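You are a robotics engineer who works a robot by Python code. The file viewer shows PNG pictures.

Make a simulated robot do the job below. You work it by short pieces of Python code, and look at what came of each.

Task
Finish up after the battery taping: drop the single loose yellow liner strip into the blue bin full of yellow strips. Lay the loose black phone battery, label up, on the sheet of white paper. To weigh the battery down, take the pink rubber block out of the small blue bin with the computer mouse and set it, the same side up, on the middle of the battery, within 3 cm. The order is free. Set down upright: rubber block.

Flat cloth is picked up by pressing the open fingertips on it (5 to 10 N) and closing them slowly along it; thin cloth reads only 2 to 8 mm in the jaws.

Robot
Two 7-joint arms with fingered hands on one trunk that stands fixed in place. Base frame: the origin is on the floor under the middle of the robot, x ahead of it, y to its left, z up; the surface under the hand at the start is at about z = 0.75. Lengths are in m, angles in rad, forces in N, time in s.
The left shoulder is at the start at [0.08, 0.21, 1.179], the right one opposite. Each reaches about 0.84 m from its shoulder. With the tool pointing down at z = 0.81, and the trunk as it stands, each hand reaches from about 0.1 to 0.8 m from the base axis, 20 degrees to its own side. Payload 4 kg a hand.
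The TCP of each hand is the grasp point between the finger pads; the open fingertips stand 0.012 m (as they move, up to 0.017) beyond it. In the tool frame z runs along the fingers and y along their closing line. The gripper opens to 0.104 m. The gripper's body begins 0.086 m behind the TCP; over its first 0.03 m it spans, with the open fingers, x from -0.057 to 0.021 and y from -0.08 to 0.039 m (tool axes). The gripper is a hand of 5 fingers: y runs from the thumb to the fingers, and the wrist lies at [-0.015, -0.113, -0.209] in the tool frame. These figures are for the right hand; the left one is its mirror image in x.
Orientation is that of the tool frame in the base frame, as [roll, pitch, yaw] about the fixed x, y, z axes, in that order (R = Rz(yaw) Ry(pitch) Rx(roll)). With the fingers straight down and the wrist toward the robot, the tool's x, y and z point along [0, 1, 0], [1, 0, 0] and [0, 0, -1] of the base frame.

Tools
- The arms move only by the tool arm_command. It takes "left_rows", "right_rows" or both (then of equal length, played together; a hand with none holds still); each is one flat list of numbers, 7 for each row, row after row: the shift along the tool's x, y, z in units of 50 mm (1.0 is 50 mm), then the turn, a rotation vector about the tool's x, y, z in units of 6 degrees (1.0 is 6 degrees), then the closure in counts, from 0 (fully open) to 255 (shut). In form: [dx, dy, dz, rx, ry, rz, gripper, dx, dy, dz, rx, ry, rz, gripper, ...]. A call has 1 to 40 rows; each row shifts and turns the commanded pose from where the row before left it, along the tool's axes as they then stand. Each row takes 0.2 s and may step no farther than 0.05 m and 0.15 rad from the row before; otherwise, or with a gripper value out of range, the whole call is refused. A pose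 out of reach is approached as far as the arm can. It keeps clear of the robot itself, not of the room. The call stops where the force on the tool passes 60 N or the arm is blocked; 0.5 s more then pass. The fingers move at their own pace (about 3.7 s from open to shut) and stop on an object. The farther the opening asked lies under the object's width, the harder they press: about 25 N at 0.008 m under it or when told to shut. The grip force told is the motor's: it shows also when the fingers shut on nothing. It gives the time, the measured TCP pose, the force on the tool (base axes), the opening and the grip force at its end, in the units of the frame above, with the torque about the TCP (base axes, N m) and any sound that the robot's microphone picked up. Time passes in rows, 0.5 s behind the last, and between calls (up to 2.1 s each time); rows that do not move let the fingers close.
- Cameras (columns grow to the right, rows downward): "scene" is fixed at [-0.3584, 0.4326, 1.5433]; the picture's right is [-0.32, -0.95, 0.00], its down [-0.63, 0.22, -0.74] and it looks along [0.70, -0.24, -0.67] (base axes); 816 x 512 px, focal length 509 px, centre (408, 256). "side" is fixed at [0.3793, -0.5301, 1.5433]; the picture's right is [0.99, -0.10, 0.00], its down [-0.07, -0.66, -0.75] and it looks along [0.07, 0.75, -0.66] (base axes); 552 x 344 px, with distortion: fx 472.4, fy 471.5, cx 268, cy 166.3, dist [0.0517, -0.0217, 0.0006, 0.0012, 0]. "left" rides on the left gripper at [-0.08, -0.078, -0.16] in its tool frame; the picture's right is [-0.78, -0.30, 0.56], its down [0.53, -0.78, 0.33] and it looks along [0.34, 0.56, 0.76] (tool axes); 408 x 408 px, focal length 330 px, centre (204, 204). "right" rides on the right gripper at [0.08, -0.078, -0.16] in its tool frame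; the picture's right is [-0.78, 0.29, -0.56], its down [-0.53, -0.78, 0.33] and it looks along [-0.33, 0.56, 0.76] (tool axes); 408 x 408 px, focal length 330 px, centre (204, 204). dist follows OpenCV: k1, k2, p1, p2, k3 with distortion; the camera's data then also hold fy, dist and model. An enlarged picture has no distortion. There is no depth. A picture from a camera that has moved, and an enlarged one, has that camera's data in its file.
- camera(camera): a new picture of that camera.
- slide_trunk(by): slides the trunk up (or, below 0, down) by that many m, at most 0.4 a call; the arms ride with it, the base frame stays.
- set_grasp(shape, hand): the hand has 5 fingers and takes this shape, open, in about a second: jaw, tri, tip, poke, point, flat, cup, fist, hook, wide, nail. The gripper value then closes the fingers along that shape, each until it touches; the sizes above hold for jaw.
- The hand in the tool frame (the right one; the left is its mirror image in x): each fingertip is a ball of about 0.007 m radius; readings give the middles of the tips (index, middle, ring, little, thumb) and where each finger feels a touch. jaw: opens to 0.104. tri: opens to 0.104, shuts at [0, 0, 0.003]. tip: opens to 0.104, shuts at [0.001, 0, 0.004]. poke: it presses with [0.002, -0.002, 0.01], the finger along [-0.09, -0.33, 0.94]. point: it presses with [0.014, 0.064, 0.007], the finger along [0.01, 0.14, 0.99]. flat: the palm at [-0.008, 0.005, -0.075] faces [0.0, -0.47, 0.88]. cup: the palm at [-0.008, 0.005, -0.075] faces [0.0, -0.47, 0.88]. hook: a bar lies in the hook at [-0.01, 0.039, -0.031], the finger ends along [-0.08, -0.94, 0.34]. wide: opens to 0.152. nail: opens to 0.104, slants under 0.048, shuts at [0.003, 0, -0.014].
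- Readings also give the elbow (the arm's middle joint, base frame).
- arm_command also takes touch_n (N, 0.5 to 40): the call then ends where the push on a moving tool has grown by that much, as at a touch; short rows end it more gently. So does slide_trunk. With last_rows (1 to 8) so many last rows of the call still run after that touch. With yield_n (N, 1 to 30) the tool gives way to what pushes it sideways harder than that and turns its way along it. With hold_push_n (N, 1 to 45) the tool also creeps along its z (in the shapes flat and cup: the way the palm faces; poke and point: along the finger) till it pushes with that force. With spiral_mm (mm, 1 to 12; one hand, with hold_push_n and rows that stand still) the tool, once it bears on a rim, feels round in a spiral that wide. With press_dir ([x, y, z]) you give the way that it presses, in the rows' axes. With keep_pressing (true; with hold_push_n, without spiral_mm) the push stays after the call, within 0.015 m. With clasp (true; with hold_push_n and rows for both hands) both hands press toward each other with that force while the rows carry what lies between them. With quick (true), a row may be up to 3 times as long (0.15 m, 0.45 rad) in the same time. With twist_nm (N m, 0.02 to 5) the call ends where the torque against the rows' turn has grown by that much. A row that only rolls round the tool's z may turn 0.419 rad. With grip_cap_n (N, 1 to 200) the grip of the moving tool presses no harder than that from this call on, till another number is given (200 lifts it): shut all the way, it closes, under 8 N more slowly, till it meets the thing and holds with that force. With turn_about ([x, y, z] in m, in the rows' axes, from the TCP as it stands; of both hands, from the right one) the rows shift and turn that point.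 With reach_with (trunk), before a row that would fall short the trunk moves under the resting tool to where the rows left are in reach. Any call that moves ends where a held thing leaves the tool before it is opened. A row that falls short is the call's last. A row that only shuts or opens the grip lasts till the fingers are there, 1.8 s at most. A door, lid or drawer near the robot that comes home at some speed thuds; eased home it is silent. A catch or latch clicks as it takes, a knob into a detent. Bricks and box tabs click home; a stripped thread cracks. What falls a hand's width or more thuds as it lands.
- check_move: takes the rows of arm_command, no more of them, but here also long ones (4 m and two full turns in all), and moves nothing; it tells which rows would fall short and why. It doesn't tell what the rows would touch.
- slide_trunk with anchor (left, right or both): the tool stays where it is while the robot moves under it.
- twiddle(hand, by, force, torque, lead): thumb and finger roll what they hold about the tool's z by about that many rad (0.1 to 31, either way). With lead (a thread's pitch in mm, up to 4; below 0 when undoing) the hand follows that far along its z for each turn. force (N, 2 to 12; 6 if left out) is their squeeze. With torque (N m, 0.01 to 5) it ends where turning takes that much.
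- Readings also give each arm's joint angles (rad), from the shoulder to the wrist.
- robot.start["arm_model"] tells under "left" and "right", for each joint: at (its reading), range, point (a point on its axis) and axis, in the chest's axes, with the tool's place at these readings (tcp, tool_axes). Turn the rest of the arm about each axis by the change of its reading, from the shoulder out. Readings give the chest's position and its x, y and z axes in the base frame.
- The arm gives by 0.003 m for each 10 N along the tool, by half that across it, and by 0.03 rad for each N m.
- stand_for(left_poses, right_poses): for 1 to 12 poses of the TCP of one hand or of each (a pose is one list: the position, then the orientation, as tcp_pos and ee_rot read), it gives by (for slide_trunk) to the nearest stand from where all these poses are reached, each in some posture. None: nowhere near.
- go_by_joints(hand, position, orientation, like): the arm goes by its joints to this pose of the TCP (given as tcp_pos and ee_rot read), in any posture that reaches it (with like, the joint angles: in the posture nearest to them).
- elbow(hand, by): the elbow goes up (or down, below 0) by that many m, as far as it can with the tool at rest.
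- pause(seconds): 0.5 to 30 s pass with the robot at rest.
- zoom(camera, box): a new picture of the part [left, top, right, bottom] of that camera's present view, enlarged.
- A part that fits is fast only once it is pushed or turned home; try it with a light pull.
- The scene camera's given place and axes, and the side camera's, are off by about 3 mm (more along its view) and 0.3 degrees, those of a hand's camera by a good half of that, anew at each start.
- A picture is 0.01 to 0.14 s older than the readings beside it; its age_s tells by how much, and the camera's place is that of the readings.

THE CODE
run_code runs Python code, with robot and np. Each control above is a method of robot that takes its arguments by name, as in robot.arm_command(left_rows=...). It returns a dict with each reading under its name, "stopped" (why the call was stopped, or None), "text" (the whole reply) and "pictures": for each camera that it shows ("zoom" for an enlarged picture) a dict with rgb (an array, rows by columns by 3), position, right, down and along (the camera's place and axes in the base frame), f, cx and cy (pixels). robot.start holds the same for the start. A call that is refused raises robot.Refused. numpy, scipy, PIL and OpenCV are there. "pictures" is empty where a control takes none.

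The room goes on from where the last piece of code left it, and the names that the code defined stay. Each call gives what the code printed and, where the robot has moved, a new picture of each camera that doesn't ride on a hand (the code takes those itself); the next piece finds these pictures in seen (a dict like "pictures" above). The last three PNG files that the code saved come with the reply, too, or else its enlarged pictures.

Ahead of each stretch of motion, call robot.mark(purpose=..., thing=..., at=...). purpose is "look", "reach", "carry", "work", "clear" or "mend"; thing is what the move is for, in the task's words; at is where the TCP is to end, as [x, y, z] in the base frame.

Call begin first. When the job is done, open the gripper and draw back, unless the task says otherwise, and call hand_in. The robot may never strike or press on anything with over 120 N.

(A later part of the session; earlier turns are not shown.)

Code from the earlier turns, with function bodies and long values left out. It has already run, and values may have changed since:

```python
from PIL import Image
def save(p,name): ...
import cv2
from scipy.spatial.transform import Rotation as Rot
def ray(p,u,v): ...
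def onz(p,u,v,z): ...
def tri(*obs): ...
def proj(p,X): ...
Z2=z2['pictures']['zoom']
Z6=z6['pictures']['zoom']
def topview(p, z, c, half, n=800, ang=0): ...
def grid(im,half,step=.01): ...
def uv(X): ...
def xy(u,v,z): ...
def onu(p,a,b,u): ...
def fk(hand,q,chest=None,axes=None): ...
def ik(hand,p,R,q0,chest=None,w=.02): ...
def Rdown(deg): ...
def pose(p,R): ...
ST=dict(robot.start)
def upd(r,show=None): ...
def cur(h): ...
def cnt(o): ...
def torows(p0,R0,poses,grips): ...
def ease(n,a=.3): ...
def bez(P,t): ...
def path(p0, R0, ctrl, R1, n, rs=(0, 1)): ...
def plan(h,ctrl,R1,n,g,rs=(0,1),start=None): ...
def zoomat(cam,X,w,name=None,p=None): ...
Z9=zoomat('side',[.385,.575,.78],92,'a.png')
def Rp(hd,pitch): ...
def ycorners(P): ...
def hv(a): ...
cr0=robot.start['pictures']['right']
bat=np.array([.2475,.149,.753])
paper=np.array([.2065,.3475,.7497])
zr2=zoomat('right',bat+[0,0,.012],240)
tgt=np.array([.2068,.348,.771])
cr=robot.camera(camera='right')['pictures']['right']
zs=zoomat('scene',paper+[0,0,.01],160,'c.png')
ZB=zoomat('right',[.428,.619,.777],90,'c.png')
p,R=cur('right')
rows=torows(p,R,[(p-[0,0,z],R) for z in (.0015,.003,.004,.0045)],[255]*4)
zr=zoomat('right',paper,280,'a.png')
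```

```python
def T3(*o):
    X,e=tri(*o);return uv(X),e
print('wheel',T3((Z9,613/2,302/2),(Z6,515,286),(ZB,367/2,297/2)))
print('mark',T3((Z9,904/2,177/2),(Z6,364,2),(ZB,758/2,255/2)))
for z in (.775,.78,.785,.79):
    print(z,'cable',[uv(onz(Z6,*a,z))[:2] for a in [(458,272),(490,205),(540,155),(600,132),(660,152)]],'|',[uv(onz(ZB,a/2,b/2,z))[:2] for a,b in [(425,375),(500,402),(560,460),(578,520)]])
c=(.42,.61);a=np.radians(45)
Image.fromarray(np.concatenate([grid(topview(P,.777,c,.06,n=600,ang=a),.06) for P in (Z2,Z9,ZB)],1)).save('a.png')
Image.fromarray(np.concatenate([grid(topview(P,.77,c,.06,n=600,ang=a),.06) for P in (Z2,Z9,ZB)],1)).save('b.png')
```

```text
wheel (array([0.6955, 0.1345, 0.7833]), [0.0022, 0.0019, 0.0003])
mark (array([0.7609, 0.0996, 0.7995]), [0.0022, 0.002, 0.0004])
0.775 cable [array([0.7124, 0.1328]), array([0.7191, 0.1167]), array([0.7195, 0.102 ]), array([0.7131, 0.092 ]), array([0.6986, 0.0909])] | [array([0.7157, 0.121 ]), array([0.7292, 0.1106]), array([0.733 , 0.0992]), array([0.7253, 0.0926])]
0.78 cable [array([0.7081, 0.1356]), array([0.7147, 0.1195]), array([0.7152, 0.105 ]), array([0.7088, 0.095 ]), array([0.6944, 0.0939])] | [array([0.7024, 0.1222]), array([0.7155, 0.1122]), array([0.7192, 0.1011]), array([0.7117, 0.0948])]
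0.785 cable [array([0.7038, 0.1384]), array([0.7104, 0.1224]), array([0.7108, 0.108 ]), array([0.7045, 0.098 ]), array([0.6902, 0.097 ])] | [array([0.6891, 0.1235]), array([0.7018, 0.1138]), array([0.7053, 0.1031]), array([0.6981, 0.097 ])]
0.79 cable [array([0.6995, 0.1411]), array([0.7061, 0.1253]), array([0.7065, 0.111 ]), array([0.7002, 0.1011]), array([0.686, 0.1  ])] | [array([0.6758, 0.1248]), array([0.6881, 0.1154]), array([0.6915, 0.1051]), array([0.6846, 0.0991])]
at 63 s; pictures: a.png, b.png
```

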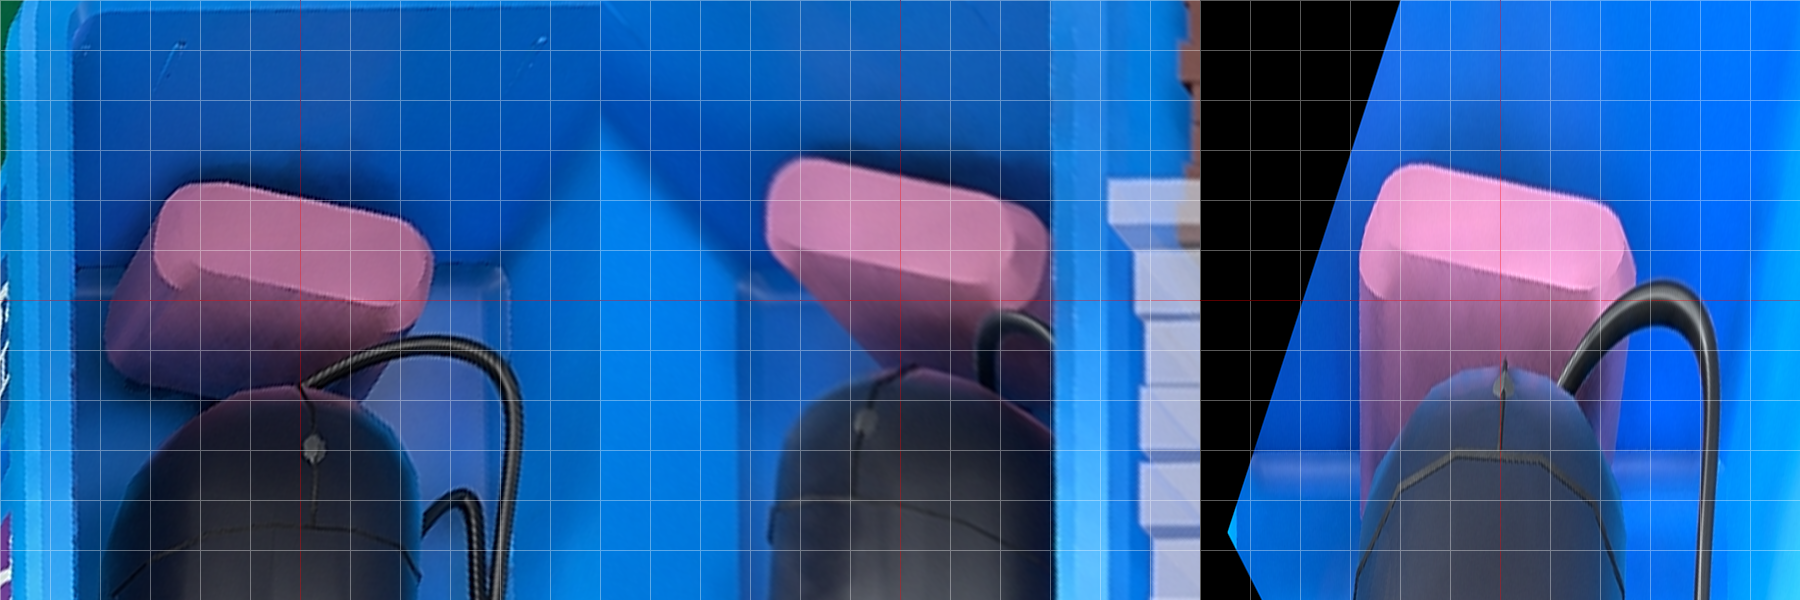

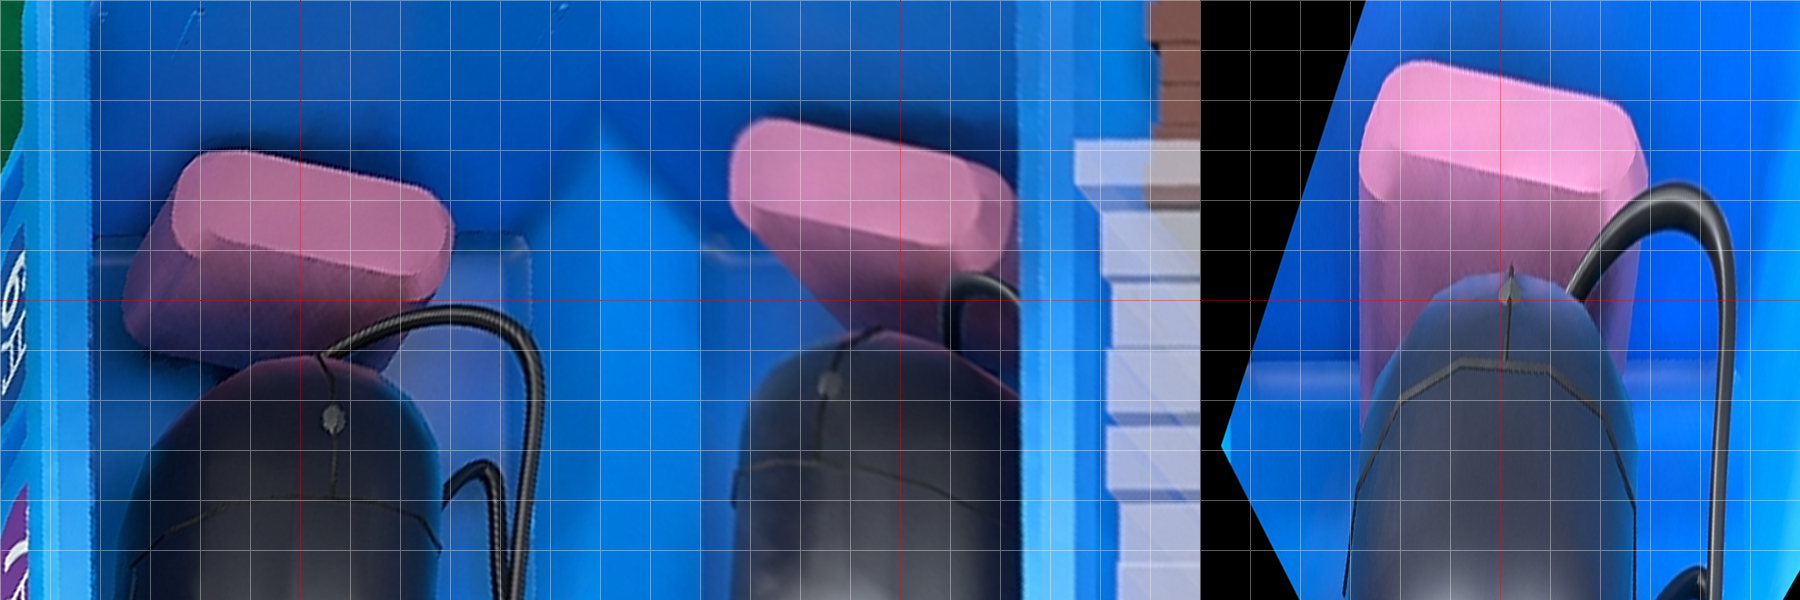

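```python
# underside of the shelf from the earlier upward view
Rr=Rot.from_euler('xyz',[1.748,-.005,2.513]).as_matrix();pr=np.array([.2619,-.0188,.7497])
R00=Rot.from_euler('xyz',robot.start['right_ee_rot']).as_matrix()
cu={k:Rr@R00.T@cr0[k] for k in('right','down','along')};cu.update(position=pr+Rr@[.08,-.078,-.16],f=330.4,cx=204,cy=204)
for n,px in (('beam',(400,228)),('tube',(146,212)),('tube',(440,384)),('far beam',(200,352)),('clip',(92,45))):
    print(n,[onu(cu,px[0]/2,px[1]/2,u) for u in (.55,.7,.8,.9,1.)])
def Rroll(hd,roll):
    # lean the hand toward the robot about the closing line
    R=Rdown(hd);s=1 if R[:,0]@hv(45)>0 else -1
    return R@Rot.from_rotvec([0,s*np.radians(roll),0]).as_matrix()
pR,RR0=cur('right')
rest=np.array([.36,.02,.86])
rr,psr=plan('right',[pR+[0,0,.05],pR+[.04,-.1,.08],rest],Rdown(35),30,cnt(.068))
pL,RL=cur('left')
G=xy(.7405,.1346,.771)
for hd_,ro in ((128,10),(128,20),(-52,10),(-52,20),(-52,28)):
    Rg=Rroll(hd_,ro)
    rows,ps=plan('left',[xy(.52,.09,.86),G+[0,0,.09]-xy(.04,0,0),G+[0,0,.07]],Rg,24,90)
    rows2,ps2=plan('left',[G],Rg,6,90,start=ps[-1])
    print(hd_,ro,robot.check_move(left_rows=rows+rows2,right_rows=rr)['text'].split('\n')[0])
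    q=np.array(ST['left_joint angles'])
    for P,Rx in ps+ps2: q,e_,r_=ik('left',P,Rx,q)
    J=fk('left',q)[2];print(q,e_,'wr',uv(J[5]),'el',uv(J[3]),'cam',uv(P+Rx@[-.08,-.078,-.16]))
```

```text
beam [array([ 0.55  , -0.1844,  1.1319]), array([ 0.7   , -0.1947,  1.2473]), array([ 0.8   , -0.2015,  1.3242]), array([ 0.9   , -0.2084,  1.4011]), array([ 1.    , -0.2152,  1.478 ])]
tube [array([0.55  , 0.019 , 0.9968]), array([0.7   , 0.0632, 1.076 ]), array([0.8   , 0.0927, 1.1287]), array([0.9   , 0.1222, 1.1815]), array([1.    , 0.1517, 1.2342])]
tube [array([ 0.55  , -0.2911,  0.9993]), array([ 0.7  , -0.33 ,  1.079]), array([ 0.8   , -0.3559,  1.1322]), array([ 0.9   , -0.3818,  1.1854]), array([ 1.    , -0.4078,  1.2386])]
far beam [array([ 0.55  , -0.0843,  0.9065]), array([ 0.7   , -0.0678,  0.9614]), array([ 0.8   , -0.0568,  0.998 ]), array([ 0.9   , -0.0458,  1.0346]), array([ 1.    , -0.0348,  1.0712])]
clip [array([0.55  , 0.144 , 1.1179]), array([0.7   , 0.2218, 1.2295]), array([0.8   , 0.2736, 1.3039]), array([0.9   , 0.3254, 1.3782]), array([1.    , 0.3772, 1.4526])]
max step 0.016603075186881897 0.016596614089500077
max step 0.018300556963328142 0.1192322565989735
max step 0.01491956454215082 1.6122992582381996e-16
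128 10 every row is in reach
[ 0.9386  0.7594 -0.6148  0.9343 -0.257  -1.5752  1.827 ] 6.309903651243475e-07 wr [0.6759 0.0283 0.9745] el [0.395  0.1324 0.9498] cam [0.7816 0.051  0.9425]
max step 0.01830055696332814 0.11983023425823065
max step 0.014919564542150824 8.190590801674821e-17
128 20 every row is in reach
[ 1.0054  0.6345 -0.6406  1.0962 -0.3444 -1.4758  1.9223] 5.550259867166239e-07 wr [0.6416 0.0325 0.9625] el [0.3626 0.1389 0.9275] cam [0.7513 0.0547 0.9487]
max step 0.01830055696332814 0.049202070940749285
max step 0.01491956454215082 7.282549815832898e-17
-52 10 every row is in reach
[ 1.1796  1.1012 -0.6743  0.3115  1.2745 -1.4555 -2.0644] 2.7752875438803363e-06 wr [0.7328 0.2499 0.9797] el [0.44   0.2029 1.0289] cam [0.6442 0.225  0.9147]
max step 0.018300556963328142 0.05160339408001419
max step 0.01491956454215082 1.3030991139698028e-16
-52 20 every row is in reach
[ 1.3159  0.9397 -0.6853  0.627   1.2667 -1.3843 -2.0717] 1.1155491836993747e-06 wr [0.6972 0.2542 0.9727] el [0.3989 0.2201 0.9891] cam [0.6211 0.2278 0.894 ]
max step 0.018300556963328142 0.054519122094068694
max step 0.01491956454215082 8.035802114046327e-17
-52 28 every row is in reach
[ 1.3965  0.838  -0.6909  0.7825  1.2731 -1.3155 -2.1373] 8.819740426013282e-07 wr [0.6699 0.2576 0.9628] el [0.3712 0.2237 0.9664] cam [0.6053 0.2298 0.8747]
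at 63 s; pictures: scene, side
```

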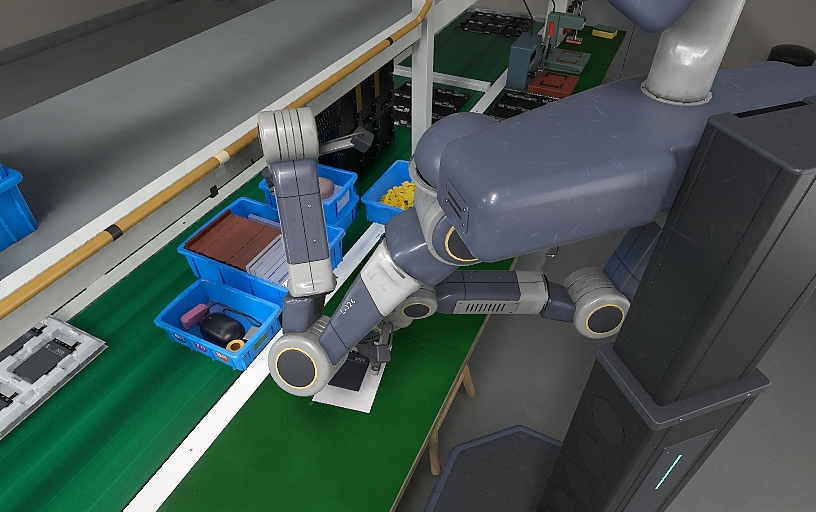

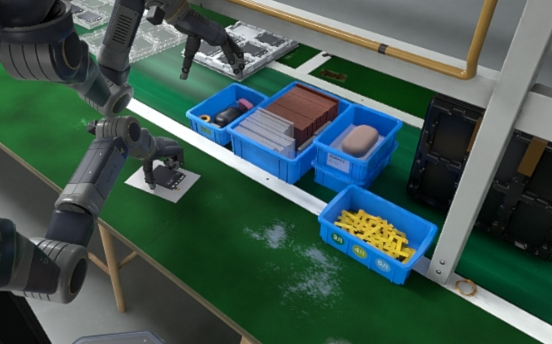

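```python
boxes={'shelf':([.525,-2,1.118],[1.2,2,1.3]),'big':([.555,-.18,.7],[.86,.047,.865]),'small':([.56,.065,.7],[.775,.207,.808]),'table':([.21,-2,.7],[1.2,2,.753])}
def clear(h,ps,q,extra=(),verbose=True):
    s=-1 if h=='left' else 1
    sph=[((0,.058,.003),.009,'idx'),((0,-.059,.003),.01,'thumb'),((-.03*s,.01,-.04),.025,'curl'),((-.015*s,0,-.09),.045,'palm'),((-.015*s,-.06,-.135),.045,'cuff'),((.086*s,-.088,-.172),.033,'cam')]+list(extra)
    best={}
    for i,(P,Rx) in enumerate(ps):
        q,e_,r_=ik(h,P,Rx,q);J=fk(h,q)[2]
        pts=[(P+Rx@np.array(c),r,n) for c,r,n in sph]+[(J[5],.058,'wrist')]+[(J[3]+t*(J[5]-J[3]),.055,'fore') for t in (0,.25,.5,.75)]
        for X,r,n in pts:
            U=uv(X)
            for b,(lo,hi) in boxes.items():
                dd=np.linalg.norm(np.maximum(0,np.maximum(np.array(lo)-U,U-np.array(hi))))-r
                if dd<best.get(b,(9,))[0]: best[b]=(round(float(dd),3),n,i)
    print(best);return q
Rg=Rroll(128,10)
G=xy(.7405,.1346,.771)
H=G+[0,0,.058]-xy(.008,0,0)
pL,RL=cur('left')
rowsL,psL=plan('left',[xy(.44,.07,.86),xy(.47,.14,.82),H+[0,0,.025]-xy(.06,0,0),H],Rg,28,cnt(.067),rs=(0,.88))
q=clear('left',psL,np.array(ST['left_joint angles']))
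for P,_ in psL[1::3]: print(uv(P))
rest=np.array([.45,.06,.83])
rr,psr=plan('right',[pR+[0,0,.07],pR+[.06,-.08,.07],rest],Rdown(35),18,cnt(.068))
rr+= [0,0,0,0,0,0,cnt(.068)]*10
print(robot.check_move(left_rows=rowsL,right_rows=rr)['text'])
B=np.array([.2105,.3525,.778])
for hd_ in (60,90,110,128,147):
    Rb=Rdown(hd_)@Rdown(128).T@Rg
    r2,ps2=plan('left',[H+[0,0,.02]-xy(.1,0,0),B+[0,0,.09],B],Rb,12,100,rs=(.3,1),start=psL[-1])
    print(hd_,robot.check_move(left_rows=rowsL+r2,right_rows=rr+[0,0,0,0,0,0,cnt(.068)]*12)['text'].split('\n')[0])
```

```text
max step 0.01955724093004223 0.1450630801612898
{'shelf': (-0.035, 'palm', 0), 'big': (0.019, 'thumb', 27), 'small': (0.008, 'thumb', 27), 'table': (0.063, 'thumb', 27)}
[0.5059 0.0193 1.0151]
[0.4938 0.0307 0.9839]
[0.4808 0.0523 0.9359]
[0.4849 0.0821 0.8863]
[0.5236 0.1099 0.8544]
[0.5789 0.1252 0.8433]
[0.6371 0.1322 0.8399]
[0.6912 0.1345 0.837 ]
[0.7258 0.1346 0.8313]
max step 0.028896842184515104 0.02766102348249987
every row is in reach
left fingertips at the last pose, as now bent (base frame): [[0.39, 0.661, 0.828], [0.377, 0.652, 0.824], [0.362, 0.642, 0.825], [0.35, 0.628, 0.841], [0.458, 0.565, 0.828]]
right fingertips at the last pose, as now bent (base frame): [[0.478, 0.092, 0.828], [0.488, 0.078, 0.828], [0.458, 0.037, 0.888], [0.464, 0.026, 0.894], [0.415, 0.037, 0.829]]
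max step 0.0391261933509442 0.2246845611884927
60 every row is in reach
max step 0.0391261933509442 0.125559019487687
90 every row is in reach
max step 0.0391261933509442 0.05947532502048331
110 every row is in reach
max step 0.0391261933509442 7.319837684726828e-17
128 every row is in reach
max step 0.0391261933509442 0.06277950974384355
147 every row is in reach
at 63 s; pictures: scene, side
```

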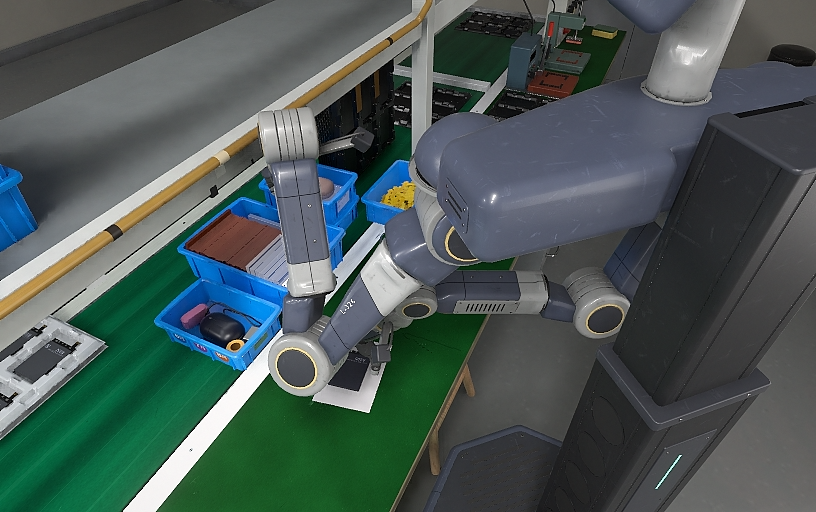

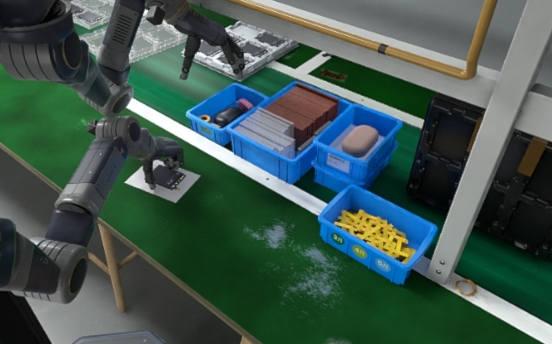

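```python
boxes.pop('shelf');boxes.update(beam=([.548,-2,1.13],[1.2,2,1.3]),pipe=([.525,-2,1.175],[.55,2,1.21]),clip=([.54,.12,1.115],[.58,.17,1.2]))
H=G+[0,0,.06]-xy(.008,0,0)
rowsL,psL=plan('left',[xy(.41,.06,.88),xy(.47,.15,.82),H+[0,0,.025]-xy(.06,0,0),H],Rg,29,cnt(.067),rs=(0,.88))
for a,b in ((0,1),(1,2),(2,4),(4,8),(8,14),(14,20),(20,29)):
    q=clear('left',psL[a:b],np.array(ST['left_joint angles']) if a==0 else q)
rr,psr=plan('right',[pR+[0,0,.08],pR+[.06,-.08,.07],rest],Rdown(35),17,cnt(.068))
clear('right',psr[2:],np.array(ST['right_joint angles']))
for P,_ in psr[:5]: print(P-pR)
rr+= [0,0,0,0,0,0,cnt(.068)]*12
print(robot.check_move(left_rows=rowsL,right_rows=rr)['text'])
ql=np.array(ST['left_joint angles']);qr=np.array(ST['right_joint angles'])
for i in range(0,17,2):
    ql,_,_=ik('left',*psL[i],ql);qr,_,_=ik('right',*psr[i],qr)
    JL=fk('left',ql)[2];JR=fk('right',qr)[2]
    A=[JL[3],JL[5],(JL[1]+JL[3])/2,psL[i][0],psL[i][0]+psL[i][1]@[-.086,-.088,-.172]];Bq=[JR[5],psr[i][0]+psr[i][1]@[0,0,-.09],psr[i][0]+psr[i][1]@[.086,-.088,-.172]]
    print(i,round(min(np.linalg.norm(a-b) for a in A for b in Bq),3),JL[3])
```

```text
max step 0.019367932814480043 0.13997405116851325
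{'big': (0.143, 'idx', 0), 'small': (0.193, 'fore', 0), 'table': (0.153, 'fore', 0), 'beam': (-0.009, 'palm', 0), 'pipe': (0.008, 'cuff', 0), 'clip': (0.036, 'cuff', 0)}
{'big': (0.139, 'idx', 0), 'small': (0.195, 'fore', 0), 'table': (0.149, 'fore', 0), 'beam': (-0.004, 'palm', 0), 'pipe': (0.013, 'cuff', 0), 'clip': (0.039, 'cuff', 0)}
{'big': (0.124, 'idx', 1), 'small': (0.197, 'idx', 1), 'table': (0.131, 'fore', 1), 'beam': (0.004, 'palm', 0), 'pipe': (0.022, 'cuff', 0), 'clip': (0.043, 'cuff', 0)}
{'big': (0.074, 'idx', 3), 'small': (0.134, 'idx', 3), 'table': (0.075, 'fore', 3), 'beam': (0.028, 'palm', 0), 'pipe': (0.049, 'cuff', 0), 'clip': (0.052, 'palm', 0)}
{'big': (0.043, 'idx', 2), 'small': (0.046, 'idx', 5), 'table': (0.072, 'fore', 0), 'beam': (0.095, 'palm', 0), 'pipe': (0.119, 'wrist', 0), 'clip': (0.085, 'palm', 0)}
{'big': (0.021, 'thumb', 5), 'small': (0.021, 'thumb', 5), 'table': (0.072, 'fore', 2), 'beam': (0.028, 'wrist', 5), 'pipe': (0.072, 'wrist', 5), 'clip': (0.048, 'wrist', 5)}
{'big': (0.019, 'thumb', 8), 'small': (0.01, 'thumb', 8), 'table': (0.065, 'thumb', 8), 'beam': (0.028, 'wrist', 1), 'pipe': (0.073, 'wrist', 0), 'clip': (0.052, 'wrist', 0)}
max step 0.03087878650573931 0.029288142510882215
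{'big': (0.104, 'idx', 2), 'small': (0.104, 'idx', 0), 'table': (0.036, 'thumb', 0), 'beam': (0.222, 'palm', 3), 'pipe': (0.23, 'wrist', 2), 'clip': (0.221, 'palm', 1)}
[ 0.0001 -0.0001  0.0048]
[ 0.0013 -0.0017  0.0184]
[ 0.0073 -0.0095  0.0373]
[ 0.021  -0.0268  0.0527]
[ 0.0393 -0.0493  0.0612]
every row is in reach
left fingertips at the last pose, as now bent (base frame): [[0.39, 0.661, 0.83], [0.377, 0.652, 0.826], [0.362, 0.642, 0.827], [0.35, 0.628, 0.843], [0.458, 0.565, 0.83]]
right fingertips at the last pose, as now bent (base frame): [[0.478, 0.092, 0.828], [0.488, 0.078, 0.828], [0.458, 0.037, 0.888], [0.464, 0.026, 0.894], [0.415, 0.037, 0.829]]
0 0.099 [0.101  0.4155 0.9611]
2 0.091 [0.0922 0.4027 0.949 ]
4 0.072 [0.0762 0.3716 0.9257]
6 0.1 [0.0611 0.3083 0.8955]
8 0.117 [0.0667 0.2029 0.8783]
10 0.127 [0.0729 0.1258 0.8898]
12 0.185 [0.0739 0.1139 0.8935]
14 0.257 [0.0685 0.155  0.8831]
16 0.291 [0.066  0.2301 0.8791]
at 63 s; pictures: scene, side
```

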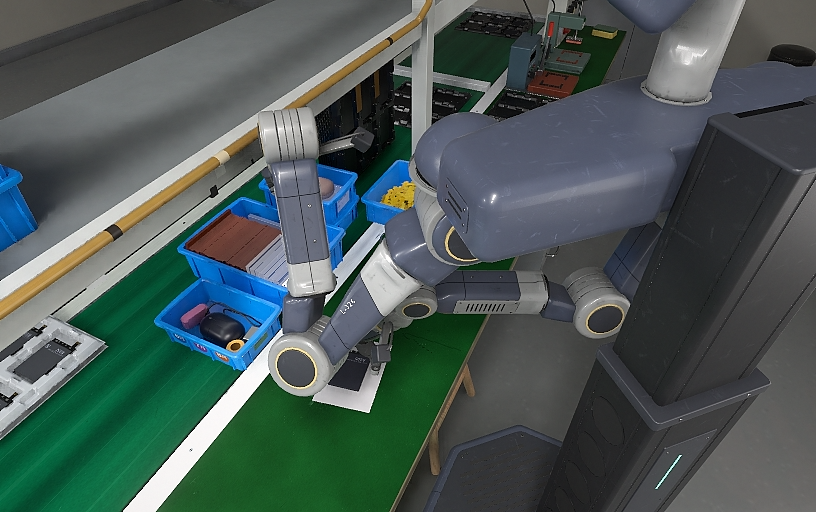

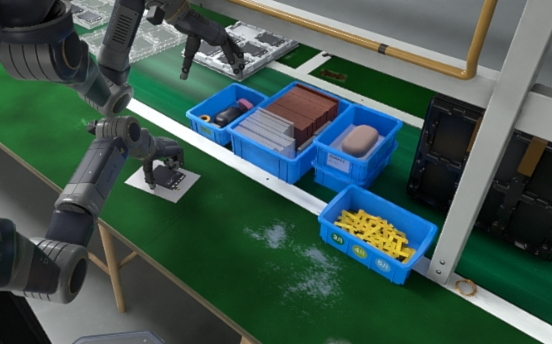

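```python
robot.mark(purpose='clear',thing='loose black phone battery',at=list(map(float,rest)))
rr,psr=plan('right',[pR+[0,0,.035],pR+[.08,-.08,.04],rest],Rdown(35),14,cnt(.068))
for P,_ in psr[:5]: print(P-pR)
r=upd(robot.arm_command(right_rows=rr));print(r['stopped'],cur('right')[0],ST['right_elbow'])
robot.mark(purpose='reach',thing='pink rubber block',at=list(map(float,G)))
upd(robot.set_grasp(shape='tip',hand='left'))
rowsL,psL=plan('left',[xy(.41,.06,.88),xy(.47,.15,.82),H+[0,0,.025]-xy(.06,0,0),H],Rg,29,cnt(.067),rs=(0,.88))
t=robot.check_move(left_rows=rowsL)['text'];print(t)
if t.startswith('every row'):
    r=upd(robot.arm_command(left_rows=rowsL),'left');print('aim',H)
cl2=robot.camera(camera='left')['pictures']['left']
Image.fromarray(cl2['rgb']).resize((816,816),Image.LANCZOS).save('a.png')
zs=zoomat('scene',G+[0,0,.03],150,'b.png')
zd=zoomat('side',G+[0,0,.03],100,'c.png')
```

```text
max step 0.035597485359444354 0.035564173048928366
[ 0.001  -0.001   0.0065]
[ 0.0107 -0.0111  0.0186]
[ 0.0291 -0.0309  0.0277]
[ 0.0515 -0.0559  0.0343]
[ 0.0748 -0.0824  0.0392]
None [0.4513 0.0609 0.833 ] [0.1236, -0.1227, 0.8922]
max step 0.01936793281448004 0.13984953296400604
every row is in reach
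left fingertips at the last pose, as now bent (base frame): [[0.387, 0.658, 0.829], [0.411, 0.598, 0.875], [0.399, 0.585, 0.878], [0.391, 0.576, 0.881], [0.458, 0.565, 0.83]]
time: 74.3
left_tcp_pos: [0.4222, 0.6119, 0.8322]
left_ee_rot: [-3.139, 0.175, -2.477]
left_force: [-0.1, -0.5, -0.2]
left_ft_torque: [0.01, -0.03, 0.03]
left_opening: 0.0669
left_gripper_force: 0.1
left_shape: tip
left_fingertips: [[0.0, 0.0401, 0.0037], [0.0089, -0.004, -0.0466], [0.0251, -0.0071, -0.0552], [0.0366, -0.009, -0.0615], [0.0002, -0.0406, 0.0025]]
left_joint angles: [0.995, 0.787, -0.651, 1.14, -0.225, -1.763, 1.752]
left_elbow: [0.1802, 0.3854, 0.9545]
left joints allow a turn about the tool's z of: [3.665, -1.222]
trunk travel left (down, up): [-0.553, 0.287]
chest position: [0.0033, 0.0019, 1.1776]
chest axes: [[1.0, 0.0, -0.0021], [0.0, 1.0, -0.0016], [0.0021, 0.0016, 1.0]]
aim [0.4228 0.6131 0.831 ]
at 74 s; pictures: scene, side, a.png, b.png, c.png
```

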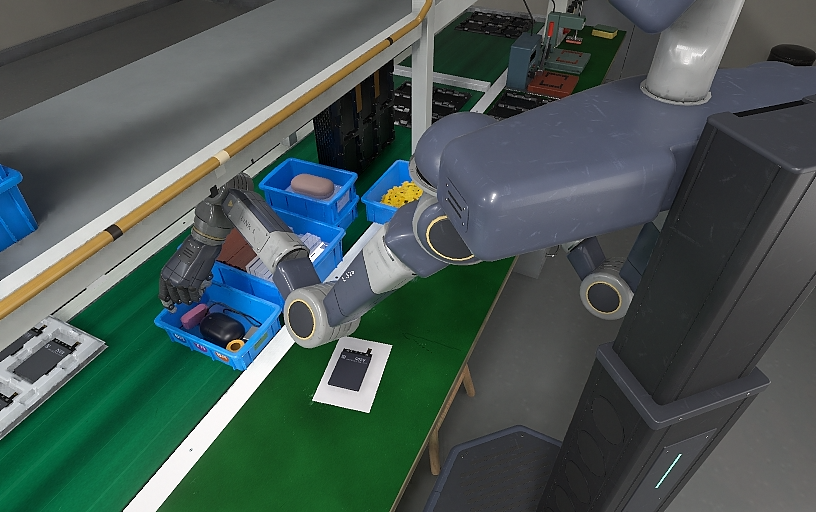

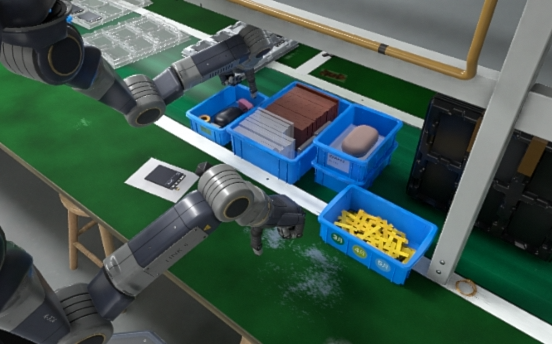

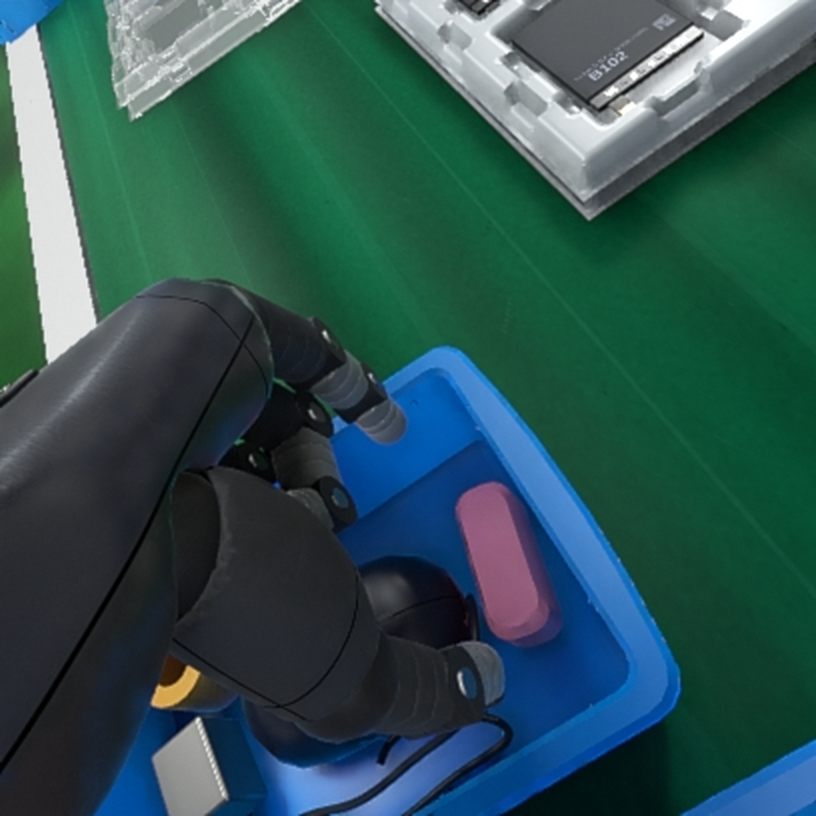

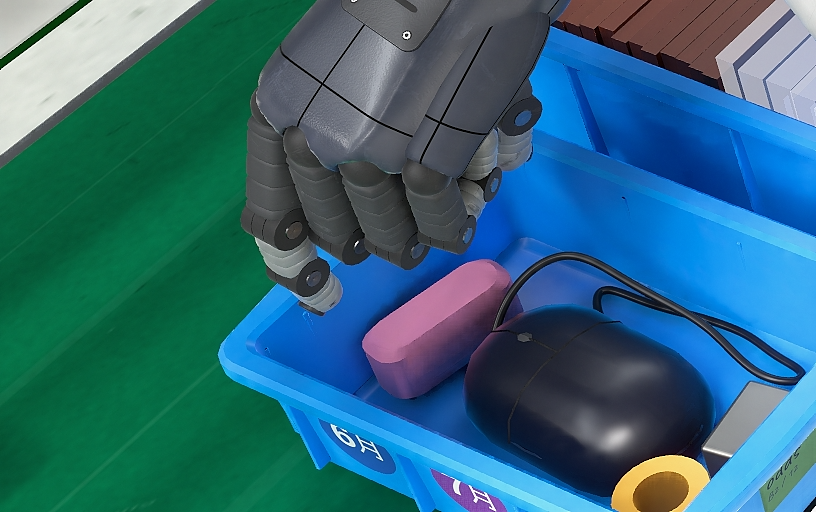

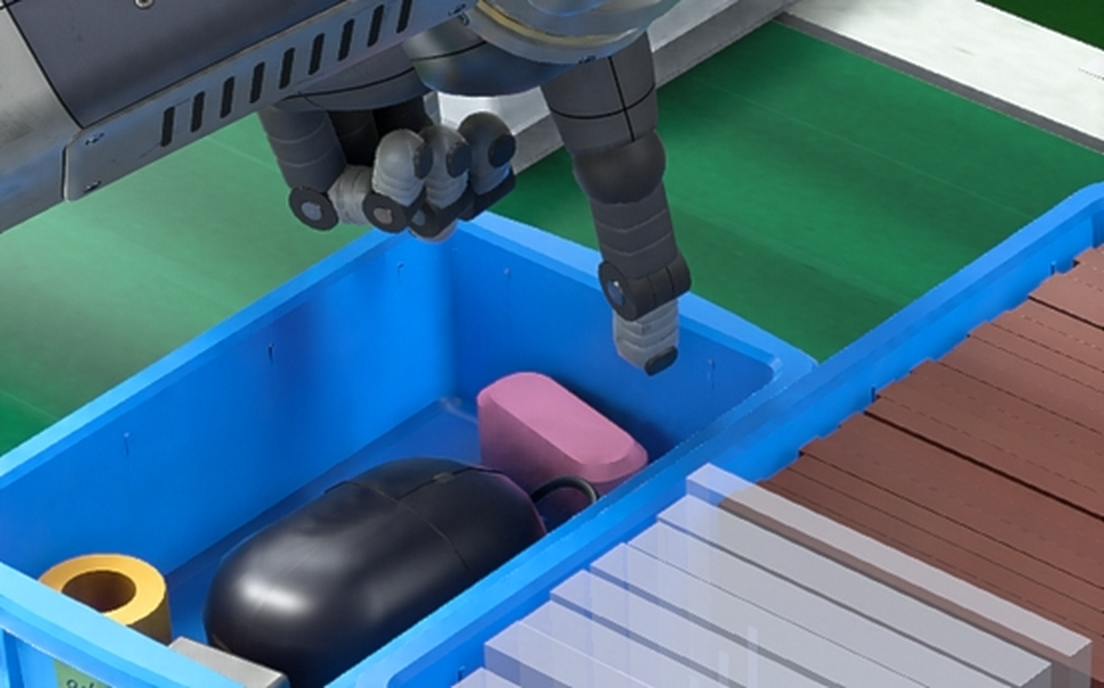

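```python
zl=zoomat('left',G,220,None,cl2)
zl['rgb']=np.clip(zl['rgb']*1.4,0,255).astype('u1')
c=(.42,.61);a=np.radians(45)
p,R=cur('left');T=np.array(ST['left_fingertips'])
ims=[]
for z in (.7755,.806):
    im=grid(topview(zl,z,c,.07,n=700,ang=a),.07)
    for t,rad in ((T[0],.0068),(T[4],.008)):
        U=uv(G+Rg@t);cv2.circle(im,(int(350-(U[1]-.1344)*5000),int(350-(U[0]-.7283)*5000)),int(rad*5000),(255,255,0),1)
    ims.append(im)
Image.fromarray(np.concatenate(ims,1)).save('a.png')
for t in (T[0],T[4]): print(proj(cl2,p+R@t)*2,proj(zs,p+R@t),proj(zd,p+R@t)*2)
for n,o in (('little DIP',((zs,493,186),(zd,383/2,212/2))),('little PIP',((zs,468,236),(zd,311/2,211/2))),('ring PIP',((zs,416,250),)),('thumb IP',((zs,523,119),(zd,615/2,290/2)))):
    if len(o)>1: X,e=tri(*o);print(n,R.T@(X-p),e)
ZP=zoomat('scene',paper,140);ZQ=zoomat('side',paper,92)
Image.fromarray(np.concatenate([grid(topview(P,.7555,(.2105,.3525),.1,n=600,ang=np.radians(57.5)),.1) for P in (ZP,ZQ)],1)).save('b.png')
```

```text
[392.5422 423.4483] [315.7086 284.6646] [425.2119 214.1829]
[477.13   665.6751] [500.2069 144.2229] [634.1021 333.3506]
little DIP [ 0.0436 -0.0056 -0.045 ] [0.0019, 0.0019]
little PIP [ 0.0519  0.0127 -0.0422] [0.0016, 0.0016]
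thumb IP [ 0.0085 -0.0452 -0.0168] [0.0022, 0.0022]
at 74 s; pictures: a.png, b.png
```

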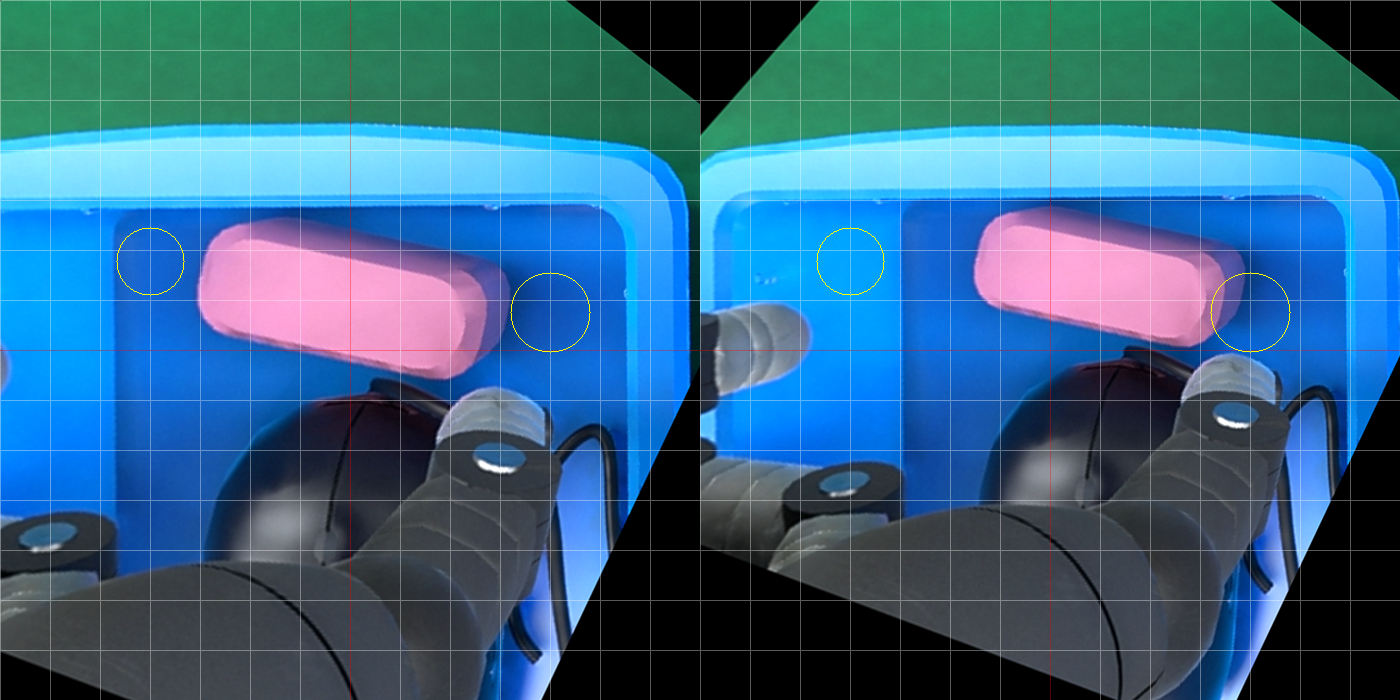

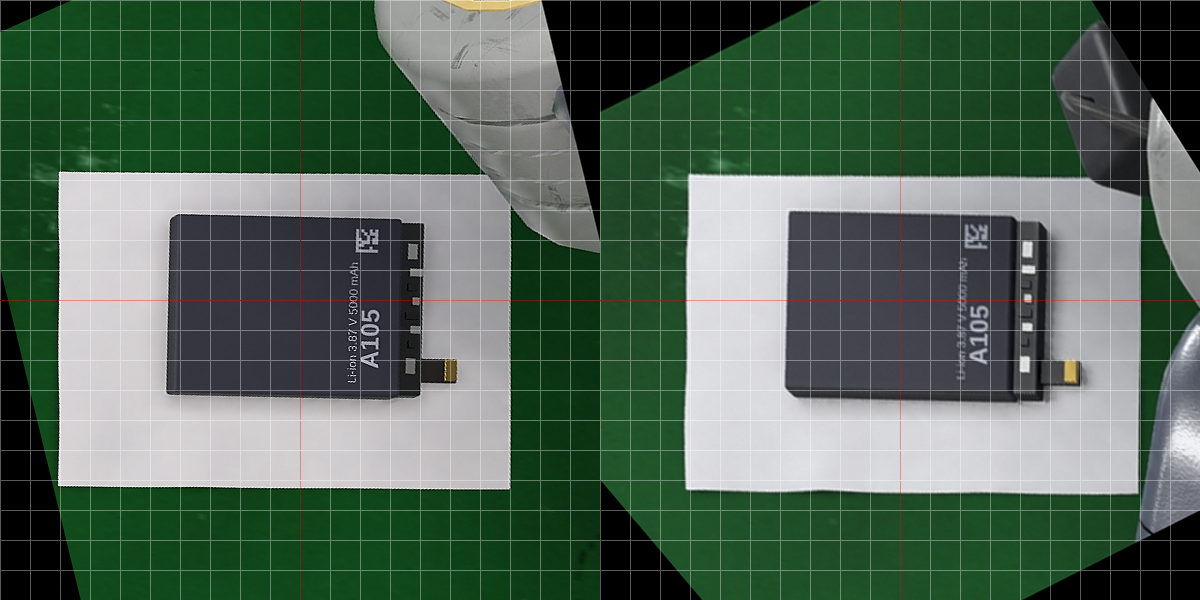

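```python
G=xy(.7380,.1353,.7712);Rg=Rroll(126,10)
rows,ps=plan('left',[G+[0,0,.045]-xy(.002,0,0),G+[0,0,.025]-xy(.001,0,0),G],Rg,12,cnt(.067))
r=upd(robot.arm_command(left_rows=rows,touch_n=3.5),'left');print('aim',uv(G),'is',uv(cur('left')[0]))
zl=zoomat('left',G,240)
Image.fromarray(np.clip(zl['rgb']*1.5,0,255).astype('u1')).resize((816,816),Image.LANCZOS).save('a.png')
zs=zoomat('scene',G+[0,0,.02],150,'b.png')
zd=zoomat('side',G+[0,0,.02],100,'c.png')
```

```text
max step 0.006559291586003009 0.0038276368337080997
time: 77.6
left_tcp_pos: [0.4244, 0.6174, 0.772]
left_ee_rot: [3.138, 0.176, -2.514]
left_force: [-0.2, -0.1, -0.7]
left_ft_torque: [0.0, 0.03, 0.01]
left_opening: 0.0669
left_gripper_force: 0.0
left_shape: tip
left_fingertips: [[0.0, 0.0401, 0.0037], [0.0089, -0.004, -0.0466], [0.0251, -0.0071, -0.0552], [0.0366, -0.009, -0.0615], [0.0002, -0.0406, 0.0025]]
left_joint angles: [0.998, 0.737, -0.689, 1.009, -0.227, -1.583, 1.808]
left_elbow: [0.1708, 0.3792, 0.9465]
left joints allow a turn about the tool's z of: [3.316, -1.047]
trunk travel left (down, up): [-0.553, 0.287]
chest position: [0.0032, 0.0019, 1.1781]
chest axes: [[1.0, 0.0, -0.0021], [0.0, 1.0, -0.0016], [0.0021, 0.0016, 1.0]]
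aim [0.738  0.1353 0.7712] is [0.7367 0.1365 0.772 ]
at 78 s; pictures: scene, side, a.png, b.png, c.png
```

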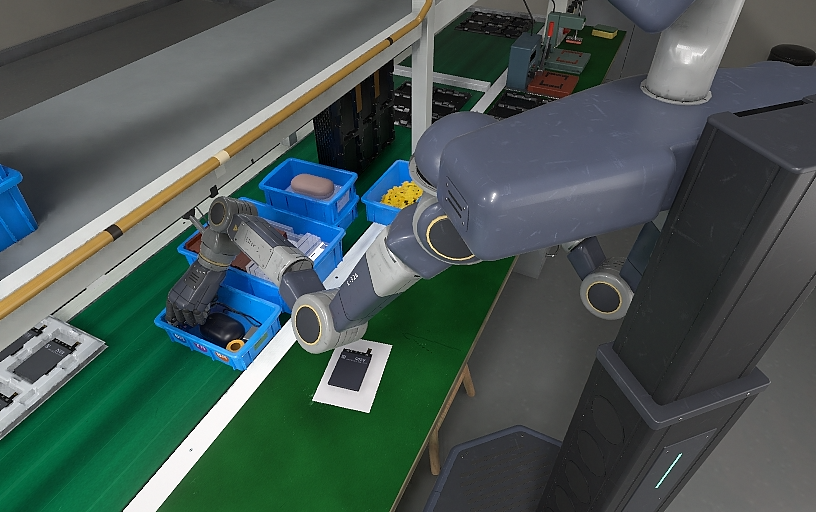

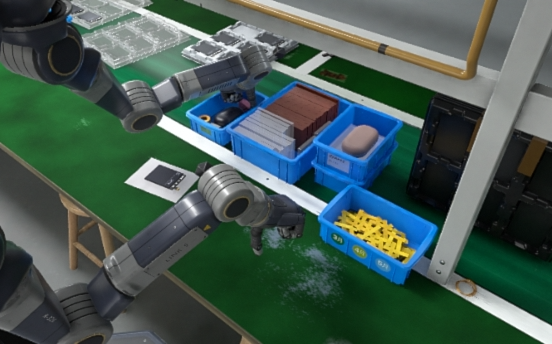

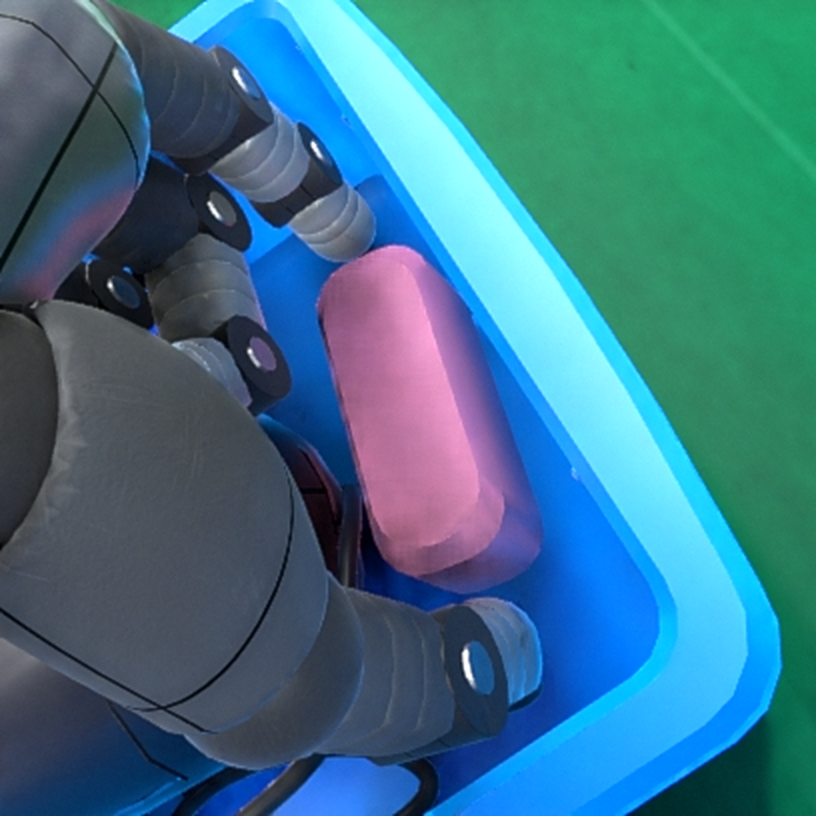

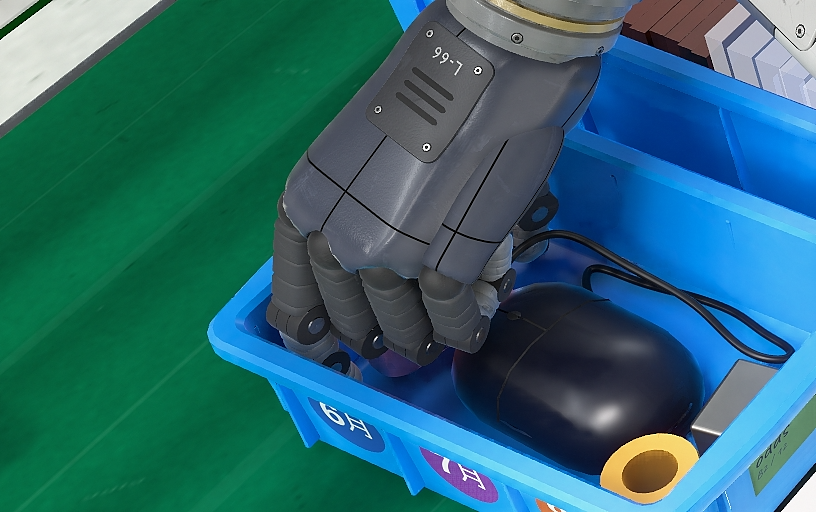

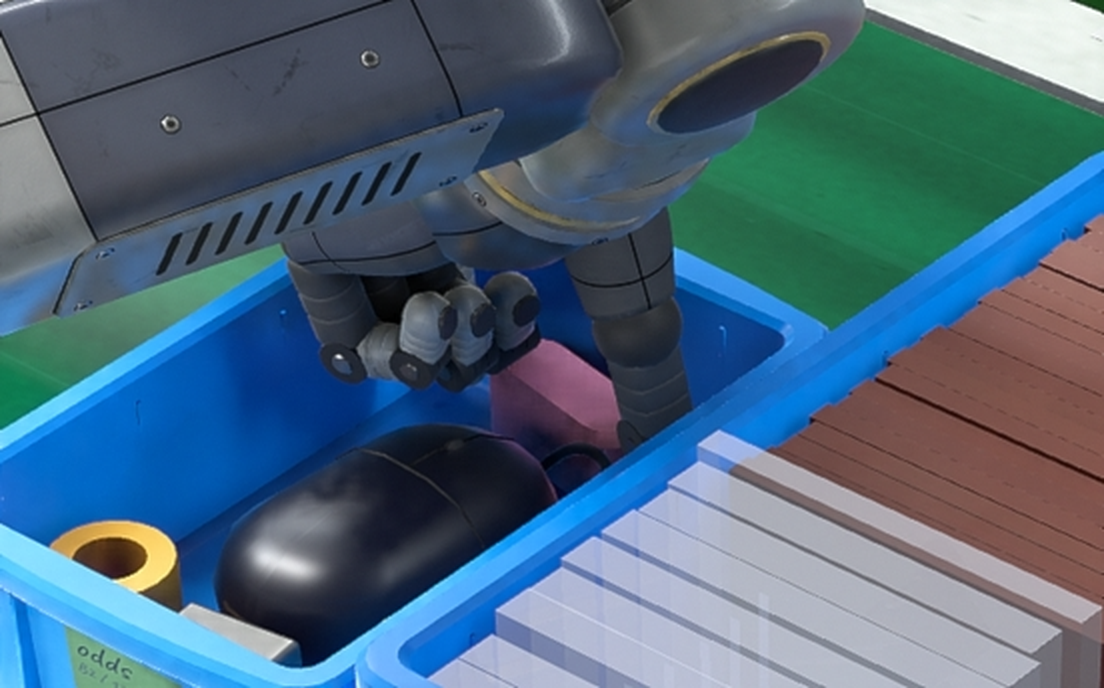

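```python
p,R=cur('left');T=np.array(ST['left_fingertips'])
zz=dict(zl);zz['rgb']=np.clip(zl['rgb']*1.5,0,255).astype('u1')
im=grid(topview(zz,.7755,c,.07,n=700,ang=a),.07)
for t,rad in ((T[0],.0068),(T[4],.008)):
    U=uv(p+R@t);cv2.circle(im,(int(350-(U[1]-.1344)*5000),int(350-(U[0]-.7283)*5000)),int(rad*5000),(255,255,0),1);print(U,proj(zl,p+R@t)*2)
Image.fromarray(im).save('a.png')
```

```text
[0.7436 0.176  0.7685] [345.6943 227.7475]
[0.7305 0.0963 0.7694] [488.942  642.5919]
at 78 s; pictures: a.png
```

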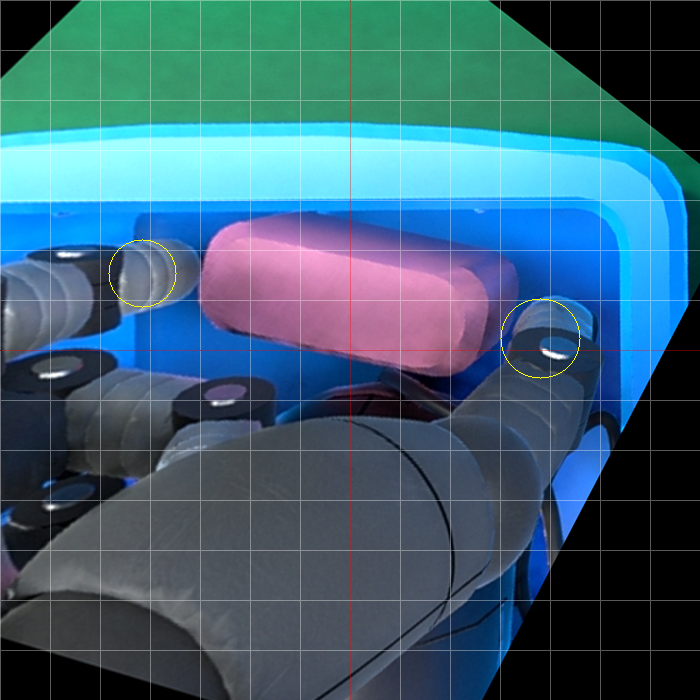

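```python
p,R=cur('left')
t1=p+xy(.0022,-.0003,-.0012)
rows=torows(p,R,[(t1,R),(t1,R),(t1,R)],[cnt(.067),255,255])
r=upd(robot.arm_command(left_rows=rows,grip_cap_n=8),'left');print(uv(cur('left')[0]))
zl=zoomat('left',G,240)
Image.fromarray(np.clip(zl['rgb']*1.5,0,255).astype('u1')).resize((816,816),Image.LANCZOS).save('a.png')
zd=zoomat('side',G+[0,0,.02],100,'c.png')
```

```text
time: 79.5
left_tcp_pos: [0.4263, 0.6185, 0.7692]
left_ee_rot: [3.138, 0.174, -2.514]
left_force: [-0.3, -0.1, 0.0]
left_mean force: [0.07, 0.08, 0.18]
left_ft_torque: [0.02, -0.02, 0.0]
left_opening: 0.0492
left_gripper_force: 8.3
left_shape: tip
left_fingertips: [[-0.0013, 0.0299, 0.0038], [0.0087, -0.0038, -0.0541], [0.0256, -0.0067, -0.0619], [0.0351, -0.0066, -0.0672], [0.0003, -0.035, 0.0029]]
left_touch: [[0.0004, 0.0267, 0.0045], -, -, -, [0.0001, -0.0287, 0.0041]]
left_joint angles: [0.988, 0.744, -0.688, 0.986, -0.225, -1.574, 1.815]
left_elbow: [0.1744, 0.3773, 0.949]
left joints allow a turn about the tool's z of: [3.316, -0.873]
trunk travel left (down, up): [-0.553, 0.287]
chest position: [0.0033, 0.0019, 1.1781]
chest axes: [[1.0, 0.0, -0.0021], [0.0, 1.0, -0.0016], [0.0021, 0.0016, 1.0]]
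[0.7388 0.1359 0.7692]
at 79 s; pictures: scene, side, a.png, c.png
```

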